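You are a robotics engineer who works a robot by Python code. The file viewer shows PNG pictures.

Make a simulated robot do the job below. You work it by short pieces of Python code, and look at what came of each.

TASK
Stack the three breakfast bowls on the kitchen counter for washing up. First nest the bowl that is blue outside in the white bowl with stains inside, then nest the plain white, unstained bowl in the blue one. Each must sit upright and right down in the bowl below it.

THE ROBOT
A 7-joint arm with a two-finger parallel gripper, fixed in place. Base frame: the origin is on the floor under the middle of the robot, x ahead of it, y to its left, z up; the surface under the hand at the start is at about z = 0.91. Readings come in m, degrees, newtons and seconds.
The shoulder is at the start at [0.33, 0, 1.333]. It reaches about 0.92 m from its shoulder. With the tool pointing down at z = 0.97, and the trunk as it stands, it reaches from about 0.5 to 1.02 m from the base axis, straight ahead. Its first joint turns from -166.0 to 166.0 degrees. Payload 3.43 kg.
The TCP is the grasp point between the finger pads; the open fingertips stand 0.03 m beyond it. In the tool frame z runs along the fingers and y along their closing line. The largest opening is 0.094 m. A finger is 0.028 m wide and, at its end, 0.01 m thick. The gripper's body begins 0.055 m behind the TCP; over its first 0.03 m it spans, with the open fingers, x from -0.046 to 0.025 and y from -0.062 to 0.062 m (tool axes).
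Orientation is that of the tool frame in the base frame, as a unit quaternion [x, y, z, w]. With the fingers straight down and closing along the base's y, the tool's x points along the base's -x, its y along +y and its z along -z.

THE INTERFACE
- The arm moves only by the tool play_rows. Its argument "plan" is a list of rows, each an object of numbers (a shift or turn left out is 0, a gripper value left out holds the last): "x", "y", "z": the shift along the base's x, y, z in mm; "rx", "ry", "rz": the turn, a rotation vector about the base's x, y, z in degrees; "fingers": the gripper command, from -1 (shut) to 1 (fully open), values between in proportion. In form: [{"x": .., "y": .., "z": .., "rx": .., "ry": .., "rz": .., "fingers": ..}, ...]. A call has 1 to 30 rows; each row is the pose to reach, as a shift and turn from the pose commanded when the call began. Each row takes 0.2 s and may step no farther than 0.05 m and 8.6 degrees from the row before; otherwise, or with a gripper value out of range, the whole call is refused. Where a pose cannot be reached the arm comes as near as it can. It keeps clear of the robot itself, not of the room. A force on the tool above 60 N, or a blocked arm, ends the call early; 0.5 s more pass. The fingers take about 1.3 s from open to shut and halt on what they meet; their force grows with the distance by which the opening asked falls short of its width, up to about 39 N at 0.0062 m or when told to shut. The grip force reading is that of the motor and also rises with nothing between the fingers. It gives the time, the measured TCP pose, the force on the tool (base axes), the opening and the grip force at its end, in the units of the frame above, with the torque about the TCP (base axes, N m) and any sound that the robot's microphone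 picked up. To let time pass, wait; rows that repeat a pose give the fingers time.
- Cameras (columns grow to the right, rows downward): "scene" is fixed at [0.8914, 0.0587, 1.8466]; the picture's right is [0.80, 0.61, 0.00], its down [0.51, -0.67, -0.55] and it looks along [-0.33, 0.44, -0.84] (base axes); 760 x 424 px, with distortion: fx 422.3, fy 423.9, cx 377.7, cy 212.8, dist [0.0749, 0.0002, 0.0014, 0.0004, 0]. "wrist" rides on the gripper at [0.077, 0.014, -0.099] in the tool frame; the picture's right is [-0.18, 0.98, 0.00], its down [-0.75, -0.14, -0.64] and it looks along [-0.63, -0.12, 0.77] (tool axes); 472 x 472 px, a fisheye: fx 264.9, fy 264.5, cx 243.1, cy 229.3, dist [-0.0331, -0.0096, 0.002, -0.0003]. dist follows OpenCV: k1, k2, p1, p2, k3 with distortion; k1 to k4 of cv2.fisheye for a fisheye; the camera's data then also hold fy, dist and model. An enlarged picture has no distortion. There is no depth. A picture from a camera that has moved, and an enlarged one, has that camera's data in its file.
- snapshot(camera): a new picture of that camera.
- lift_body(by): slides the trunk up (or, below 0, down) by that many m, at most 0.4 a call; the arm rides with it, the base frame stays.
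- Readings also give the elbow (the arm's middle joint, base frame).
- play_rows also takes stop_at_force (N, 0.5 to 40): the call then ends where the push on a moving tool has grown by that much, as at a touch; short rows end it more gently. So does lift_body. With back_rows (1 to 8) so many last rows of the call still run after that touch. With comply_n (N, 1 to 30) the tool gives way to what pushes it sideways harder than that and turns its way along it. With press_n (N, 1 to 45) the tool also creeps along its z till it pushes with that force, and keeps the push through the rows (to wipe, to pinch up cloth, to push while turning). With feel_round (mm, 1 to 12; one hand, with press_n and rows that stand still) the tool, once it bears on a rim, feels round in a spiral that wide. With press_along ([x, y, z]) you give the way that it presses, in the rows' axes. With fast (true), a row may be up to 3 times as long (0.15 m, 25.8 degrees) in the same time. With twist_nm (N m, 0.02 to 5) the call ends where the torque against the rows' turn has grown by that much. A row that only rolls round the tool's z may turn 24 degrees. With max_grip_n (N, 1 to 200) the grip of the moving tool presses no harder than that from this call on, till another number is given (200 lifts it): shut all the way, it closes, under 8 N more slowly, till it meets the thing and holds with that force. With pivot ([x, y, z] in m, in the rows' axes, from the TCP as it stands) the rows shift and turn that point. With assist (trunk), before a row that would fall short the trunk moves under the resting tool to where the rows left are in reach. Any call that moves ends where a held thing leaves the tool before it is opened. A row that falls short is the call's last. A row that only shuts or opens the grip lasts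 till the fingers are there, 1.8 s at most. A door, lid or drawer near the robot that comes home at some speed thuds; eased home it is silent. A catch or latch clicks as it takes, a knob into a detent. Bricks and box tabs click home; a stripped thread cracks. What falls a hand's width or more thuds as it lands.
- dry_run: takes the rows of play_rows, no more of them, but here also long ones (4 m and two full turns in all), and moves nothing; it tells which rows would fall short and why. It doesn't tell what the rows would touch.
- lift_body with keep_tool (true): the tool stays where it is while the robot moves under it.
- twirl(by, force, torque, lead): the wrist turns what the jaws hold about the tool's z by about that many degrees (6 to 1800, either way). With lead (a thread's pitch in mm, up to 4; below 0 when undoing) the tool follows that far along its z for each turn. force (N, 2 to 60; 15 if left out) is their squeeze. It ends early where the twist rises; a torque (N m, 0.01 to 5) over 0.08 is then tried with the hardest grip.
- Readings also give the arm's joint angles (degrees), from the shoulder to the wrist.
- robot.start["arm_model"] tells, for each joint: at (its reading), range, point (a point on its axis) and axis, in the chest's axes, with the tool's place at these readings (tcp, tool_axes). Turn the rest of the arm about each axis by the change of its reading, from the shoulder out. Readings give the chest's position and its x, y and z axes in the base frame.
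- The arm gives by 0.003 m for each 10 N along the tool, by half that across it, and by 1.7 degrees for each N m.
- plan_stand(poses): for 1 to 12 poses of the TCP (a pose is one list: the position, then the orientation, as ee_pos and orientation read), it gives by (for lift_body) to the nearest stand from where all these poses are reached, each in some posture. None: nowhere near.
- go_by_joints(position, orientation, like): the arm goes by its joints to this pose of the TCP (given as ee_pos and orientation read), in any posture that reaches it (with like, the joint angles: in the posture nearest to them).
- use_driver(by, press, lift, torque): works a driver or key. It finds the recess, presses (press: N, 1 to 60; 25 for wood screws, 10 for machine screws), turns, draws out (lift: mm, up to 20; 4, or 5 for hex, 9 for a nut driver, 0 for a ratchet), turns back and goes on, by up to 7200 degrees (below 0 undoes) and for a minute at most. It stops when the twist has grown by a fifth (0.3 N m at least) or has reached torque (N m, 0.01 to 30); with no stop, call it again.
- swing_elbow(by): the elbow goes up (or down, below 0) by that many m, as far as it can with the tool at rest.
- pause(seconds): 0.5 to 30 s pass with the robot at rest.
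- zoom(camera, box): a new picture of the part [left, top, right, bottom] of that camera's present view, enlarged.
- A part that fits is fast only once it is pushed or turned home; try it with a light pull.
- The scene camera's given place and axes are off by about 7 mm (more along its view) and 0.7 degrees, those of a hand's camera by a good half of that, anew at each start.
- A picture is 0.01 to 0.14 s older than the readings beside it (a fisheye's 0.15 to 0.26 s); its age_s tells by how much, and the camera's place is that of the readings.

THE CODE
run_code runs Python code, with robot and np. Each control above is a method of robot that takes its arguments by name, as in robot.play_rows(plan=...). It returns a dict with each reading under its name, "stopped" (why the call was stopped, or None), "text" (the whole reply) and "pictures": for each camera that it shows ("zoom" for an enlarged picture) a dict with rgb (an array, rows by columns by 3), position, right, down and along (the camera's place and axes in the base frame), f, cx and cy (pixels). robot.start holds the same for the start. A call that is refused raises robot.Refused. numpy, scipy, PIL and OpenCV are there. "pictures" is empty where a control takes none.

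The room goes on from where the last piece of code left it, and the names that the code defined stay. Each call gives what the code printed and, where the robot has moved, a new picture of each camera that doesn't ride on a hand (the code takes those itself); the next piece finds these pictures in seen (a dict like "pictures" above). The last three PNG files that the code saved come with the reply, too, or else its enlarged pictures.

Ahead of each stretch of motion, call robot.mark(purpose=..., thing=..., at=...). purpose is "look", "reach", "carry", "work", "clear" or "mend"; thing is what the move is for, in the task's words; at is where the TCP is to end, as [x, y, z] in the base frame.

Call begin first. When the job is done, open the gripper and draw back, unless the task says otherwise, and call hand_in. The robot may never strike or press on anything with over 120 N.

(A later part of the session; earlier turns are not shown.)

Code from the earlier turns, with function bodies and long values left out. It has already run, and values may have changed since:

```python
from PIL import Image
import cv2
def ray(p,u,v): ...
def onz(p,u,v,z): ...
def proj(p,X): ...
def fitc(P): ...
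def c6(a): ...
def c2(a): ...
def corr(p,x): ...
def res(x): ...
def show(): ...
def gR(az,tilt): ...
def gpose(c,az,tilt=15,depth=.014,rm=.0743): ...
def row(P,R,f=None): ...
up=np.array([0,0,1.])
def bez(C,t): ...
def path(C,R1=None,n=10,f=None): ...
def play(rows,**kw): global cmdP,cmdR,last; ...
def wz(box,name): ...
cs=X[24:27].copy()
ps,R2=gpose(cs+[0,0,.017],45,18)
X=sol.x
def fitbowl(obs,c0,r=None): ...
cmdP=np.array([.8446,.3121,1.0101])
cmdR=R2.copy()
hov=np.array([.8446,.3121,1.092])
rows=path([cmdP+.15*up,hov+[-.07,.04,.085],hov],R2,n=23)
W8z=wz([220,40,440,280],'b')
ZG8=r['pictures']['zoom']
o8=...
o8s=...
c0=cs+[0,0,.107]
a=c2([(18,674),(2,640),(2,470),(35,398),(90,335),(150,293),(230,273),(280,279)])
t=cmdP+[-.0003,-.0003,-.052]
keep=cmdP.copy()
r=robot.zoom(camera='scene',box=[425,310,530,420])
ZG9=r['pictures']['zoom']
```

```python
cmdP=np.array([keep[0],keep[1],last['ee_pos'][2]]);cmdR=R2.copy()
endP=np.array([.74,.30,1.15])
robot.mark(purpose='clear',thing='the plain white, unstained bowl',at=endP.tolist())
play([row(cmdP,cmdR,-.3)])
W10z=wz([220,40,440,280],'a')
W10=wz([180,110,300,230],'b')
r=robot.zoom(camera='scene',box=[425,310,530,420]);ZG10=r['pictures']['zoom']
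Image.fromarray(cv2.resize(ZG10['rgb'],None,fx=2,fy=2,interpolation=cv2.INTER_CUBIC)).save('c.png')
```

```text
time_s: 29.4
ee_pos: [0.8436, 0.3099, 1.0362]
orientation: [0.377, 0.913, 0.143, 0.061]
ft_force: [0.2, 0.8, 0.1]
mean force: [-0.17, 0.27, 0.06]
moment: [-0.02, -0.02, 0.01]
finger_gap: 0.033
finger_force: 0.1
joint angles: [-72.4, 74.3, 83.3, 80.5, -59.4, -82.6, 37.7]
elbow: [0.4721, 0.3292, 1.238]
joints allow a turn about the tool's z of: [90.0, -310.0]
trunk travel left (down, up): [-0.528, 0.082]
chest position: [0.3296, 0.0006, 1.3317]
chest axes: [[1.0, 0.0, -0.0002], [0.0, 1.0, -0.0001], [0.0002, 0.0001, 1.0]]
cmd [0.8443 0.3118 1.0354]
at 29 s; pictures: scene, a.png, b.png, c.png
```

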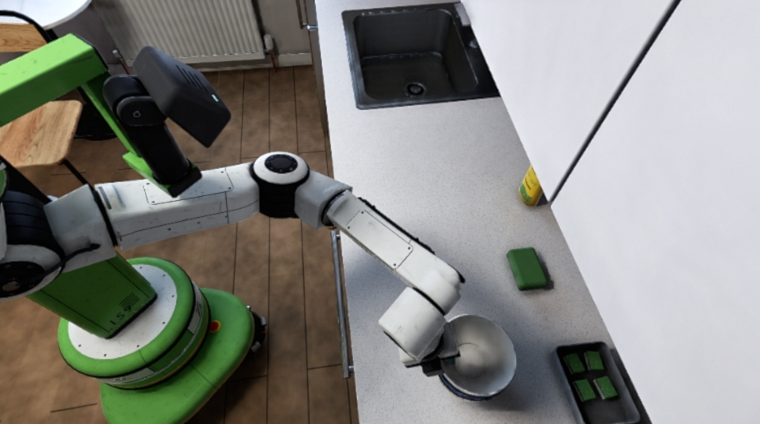

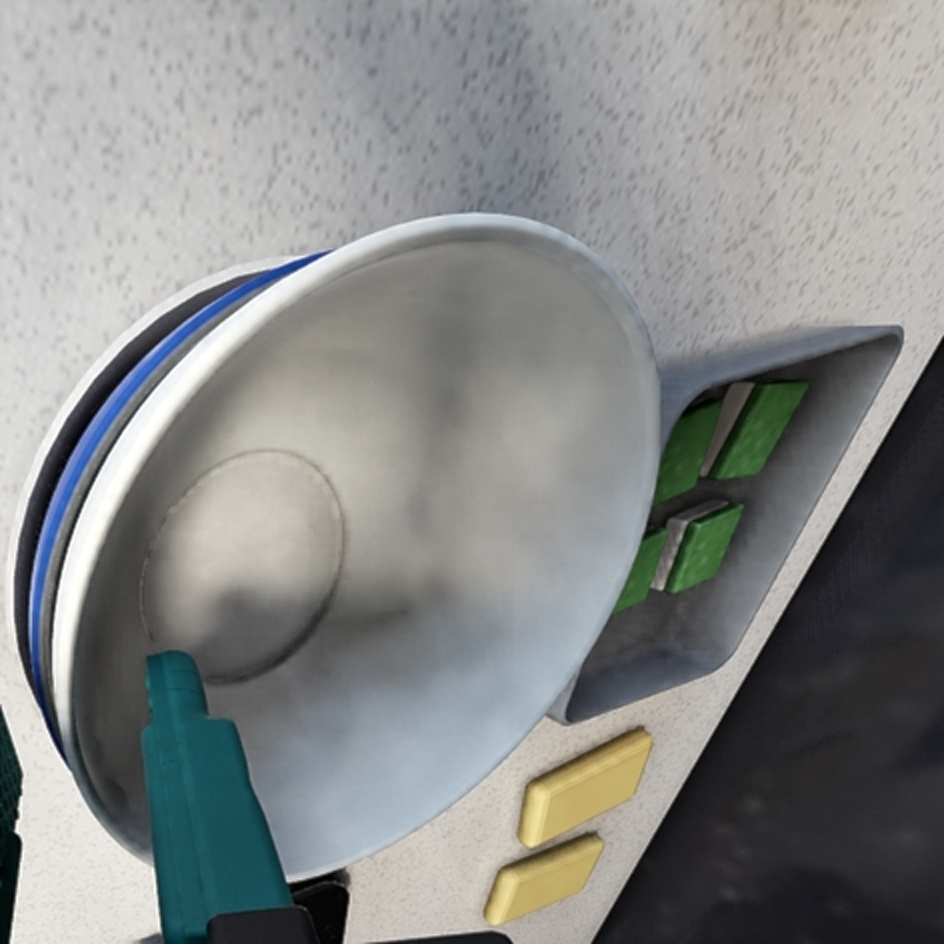

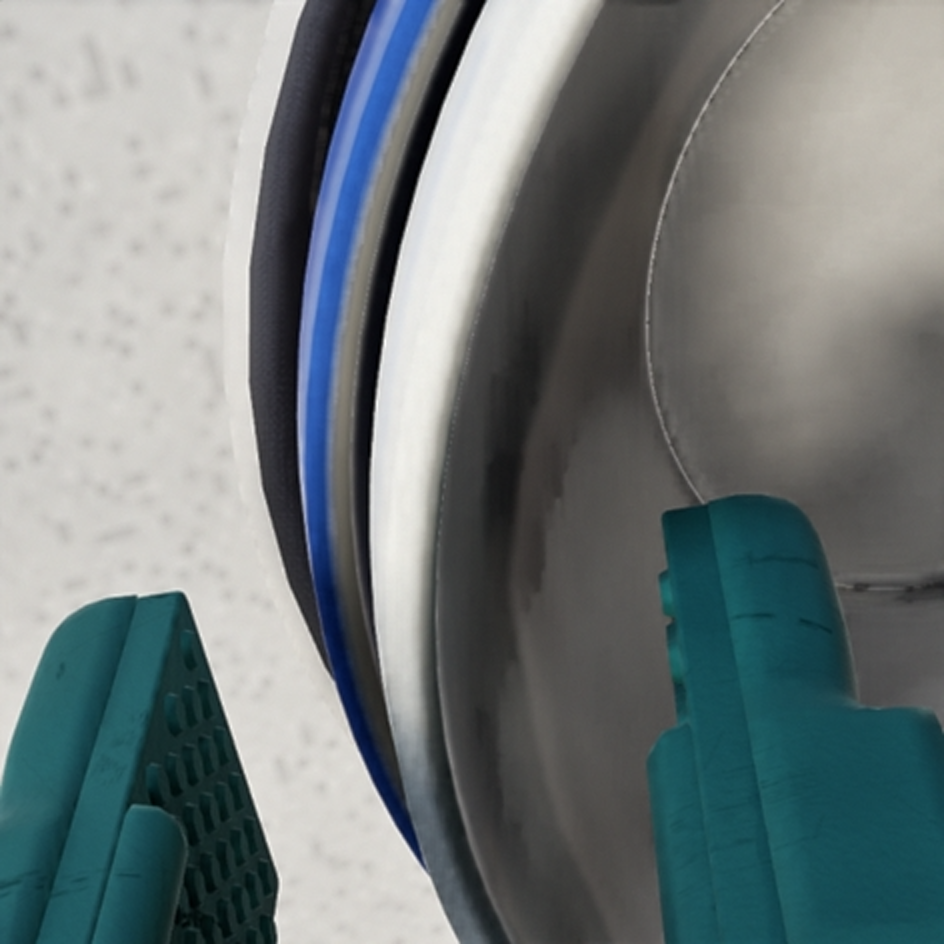

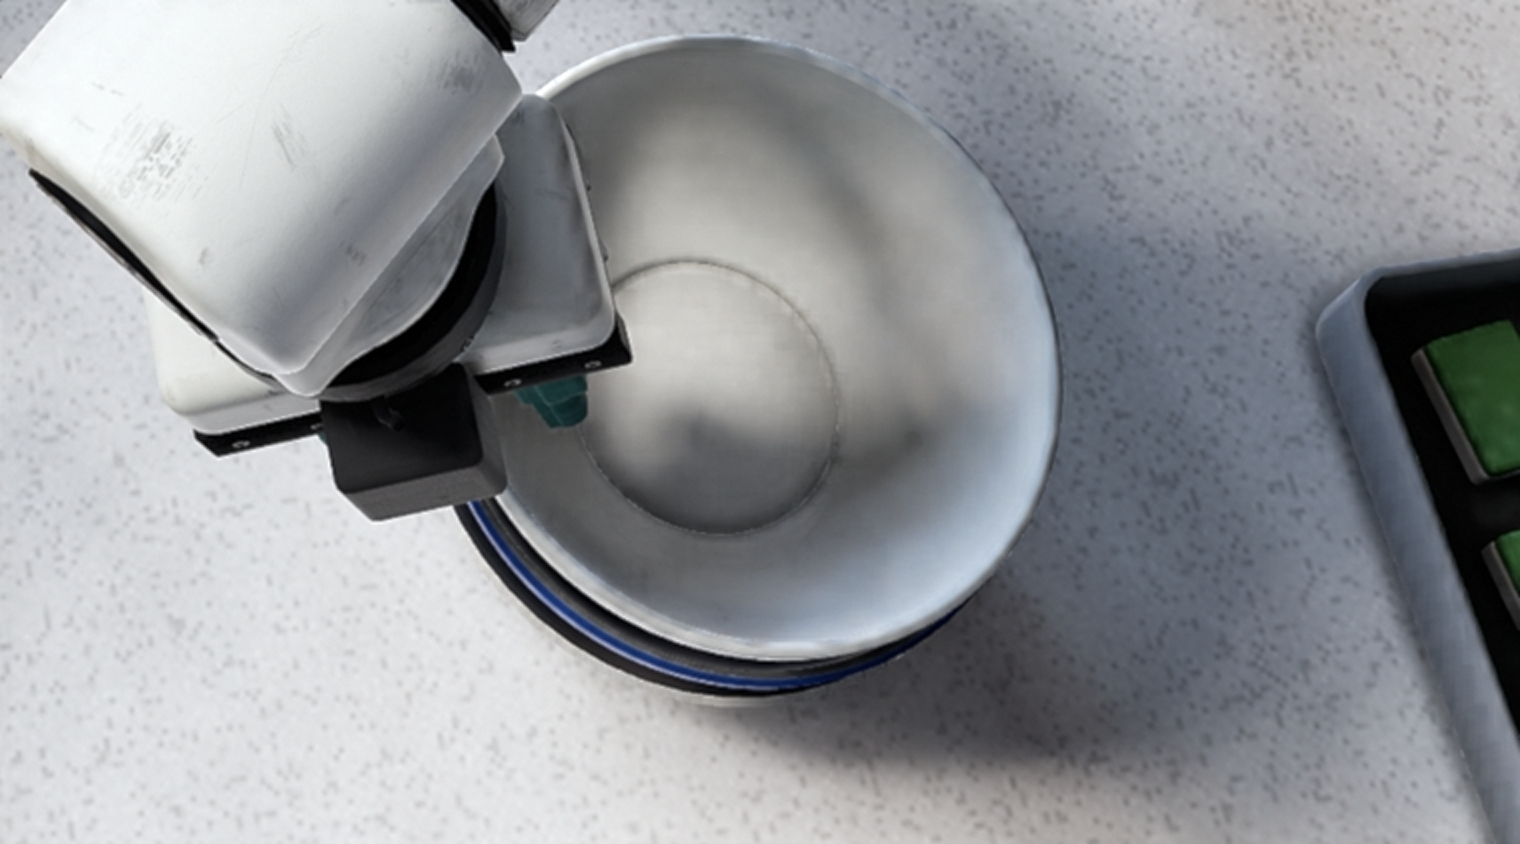

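```python
rows=path([cmdP-.10*R2[:,2],endP],n=8)
for r_ in rows[3:]: r_['fingers']=1.0
play(rows)
W11=wz(None,'a')
r=robot.zoom(camera='scene',box=[425,310,530,420]);ZG11=r['pictures']['zoom']
Image.fromarray(cv2.resize(ZG11['rgb'],None,fx=2,fy=2,interpolation=cv2.INTER_CUBIC)).save('c.png')
o10=[(W10z,c2([(68,575),(106,477),(166,390),(240,315),(320,259),(400,225),(480,212),(560,231),(618,280),(650,345),(661,430),(646,535),(600,637),(538,720),(465,793),(375,849),(300,878),(140,857),(95,822)]),'rim'),
(W10z,c2([(142,595),(160,529),(210,471),(274,450),(322,475),(343,531),(330,594),(285,655),(222,682)]),'bot')]
fitbowl(o10,cs+[0,0,.05])
fitbowl([(ZG11,c2([(540,88),(620,47),(705,35),(810,49),(910,100),(990,180),(1043,280),(1062,385),(1045,490),(990,577),(900,639),(790,661),(680,643),(580,592),(497,505)]),'rim'),
(ZG11,c2([(620,282),(690,261),(765,284),(820,345),(838,410),(812,488),(722,534),(640,508),(593,455)]),'bot')],cs+[0,0,.05])
```

```text
time_s: 31.4
ee_pos: [0.7396, 0.2988, 1.1486]
orientation: [0.377, 0.913, 0.145, 0.061]
ft_force: [-0.3, -1.0, -0.3]
moment: [0.0, -0.02, -0.02]
finger_gap: 0.094
finger_force: 0.0
joint angles: [-86.3, 81.0, 77.1, 103.9, -68.4, -95.4, 31.9]
elbow: [0.3879, 0.368, 1.2812]
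joints allow a turn about the tool's z of: [10.0, -210.0]
trunk travel left (down, up): [-0.528, 0.082]
chest position: [0.3296, 0.0006, 1.3322]
chest axes: [[1.0, -0.0001, -0.0001], [0.0001, 1.0, -0.0001], [0.0001, 0.0001, 1.0]]
cmd [0.74 0.3  1.15]
c [0.8971 0.3646 1.0199] lean deg [-0.6241 -0.8942] rms 0.5570816542212051
c [0.9001 0.3658 1.0187] lean deg [ 0.0736 -0.8144] rms 0.3620340494873683
at 31 s; pictures: scene, a.png, c.png
```

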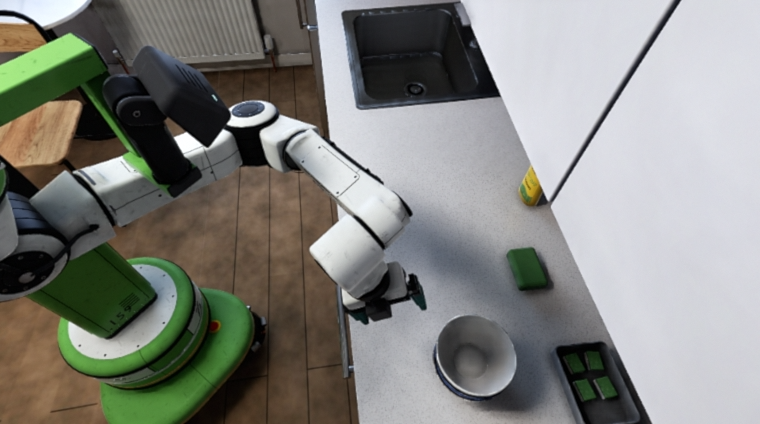

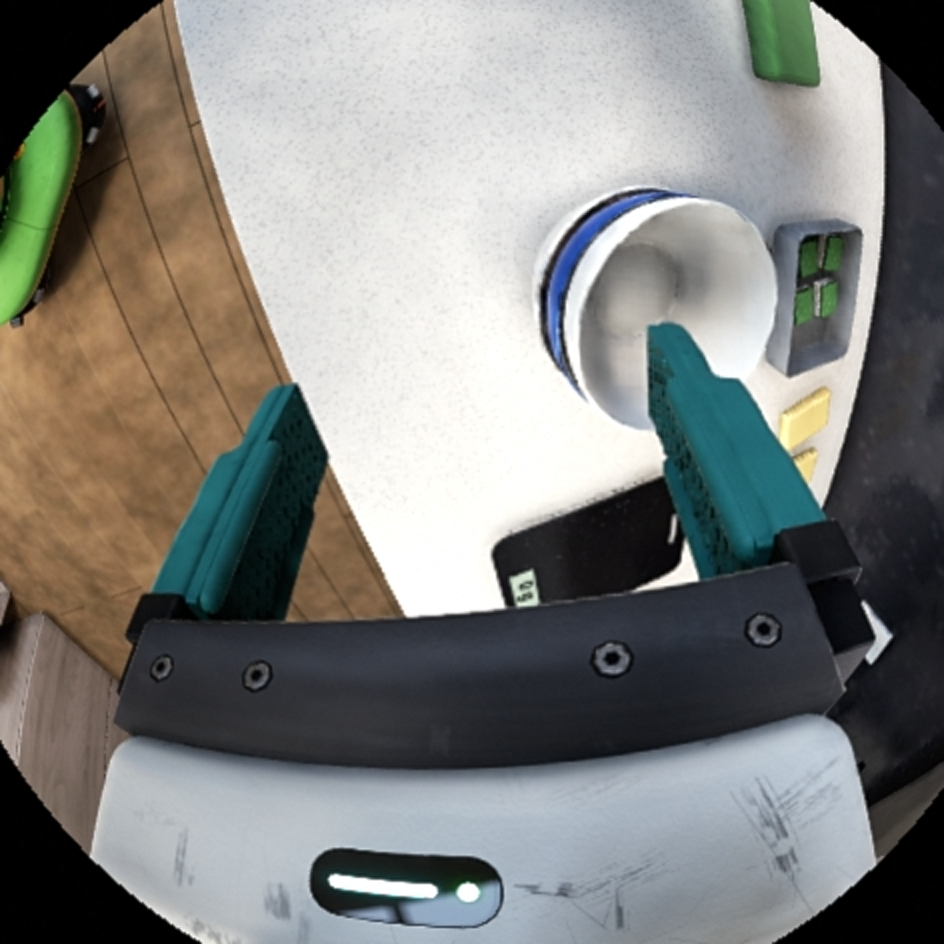

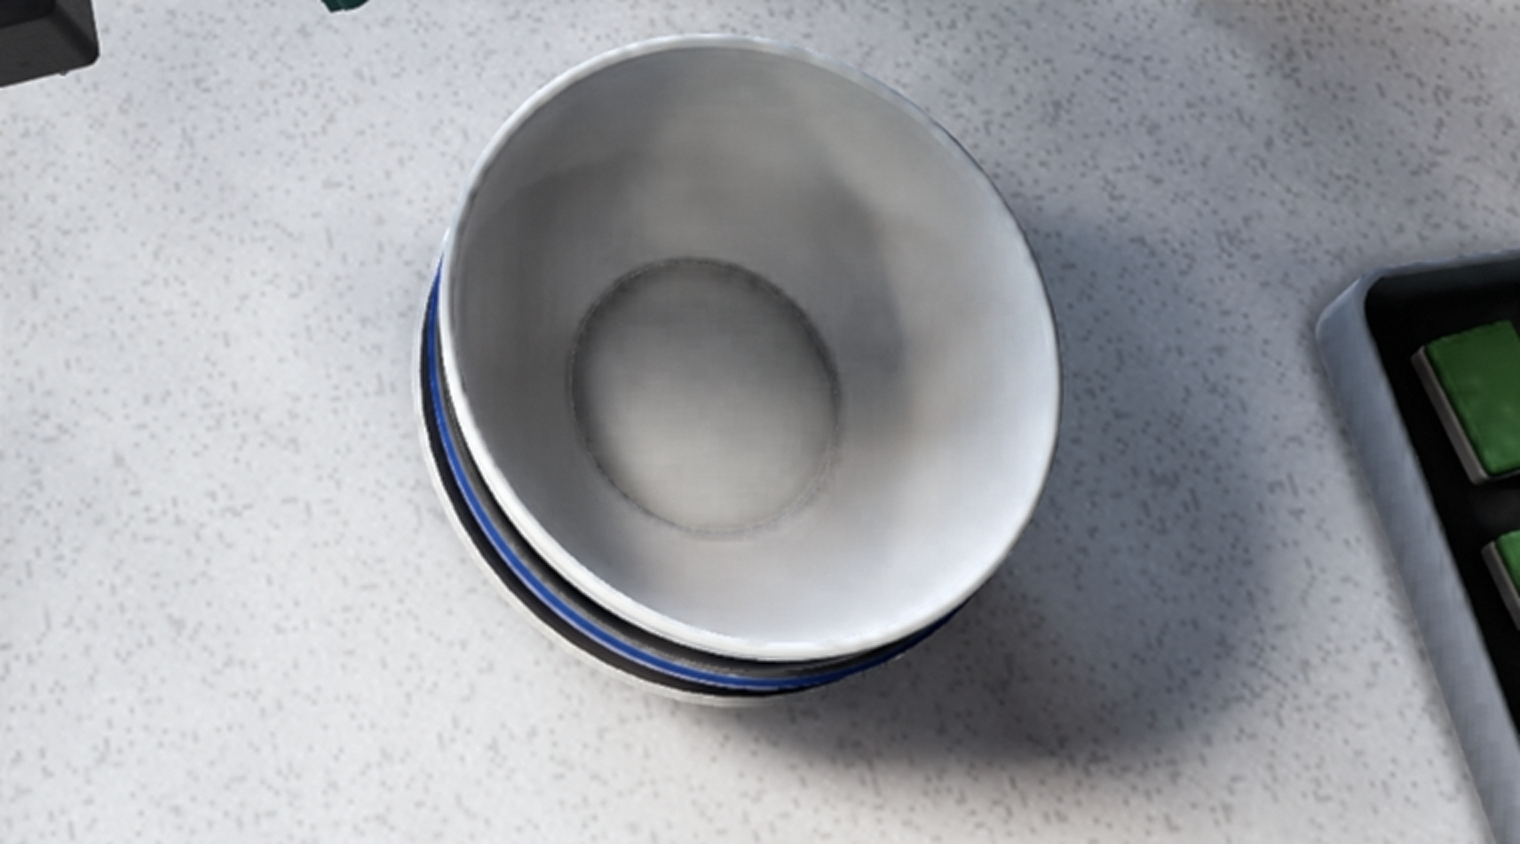

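Request:
hand_in()

```text
Handed in.
```

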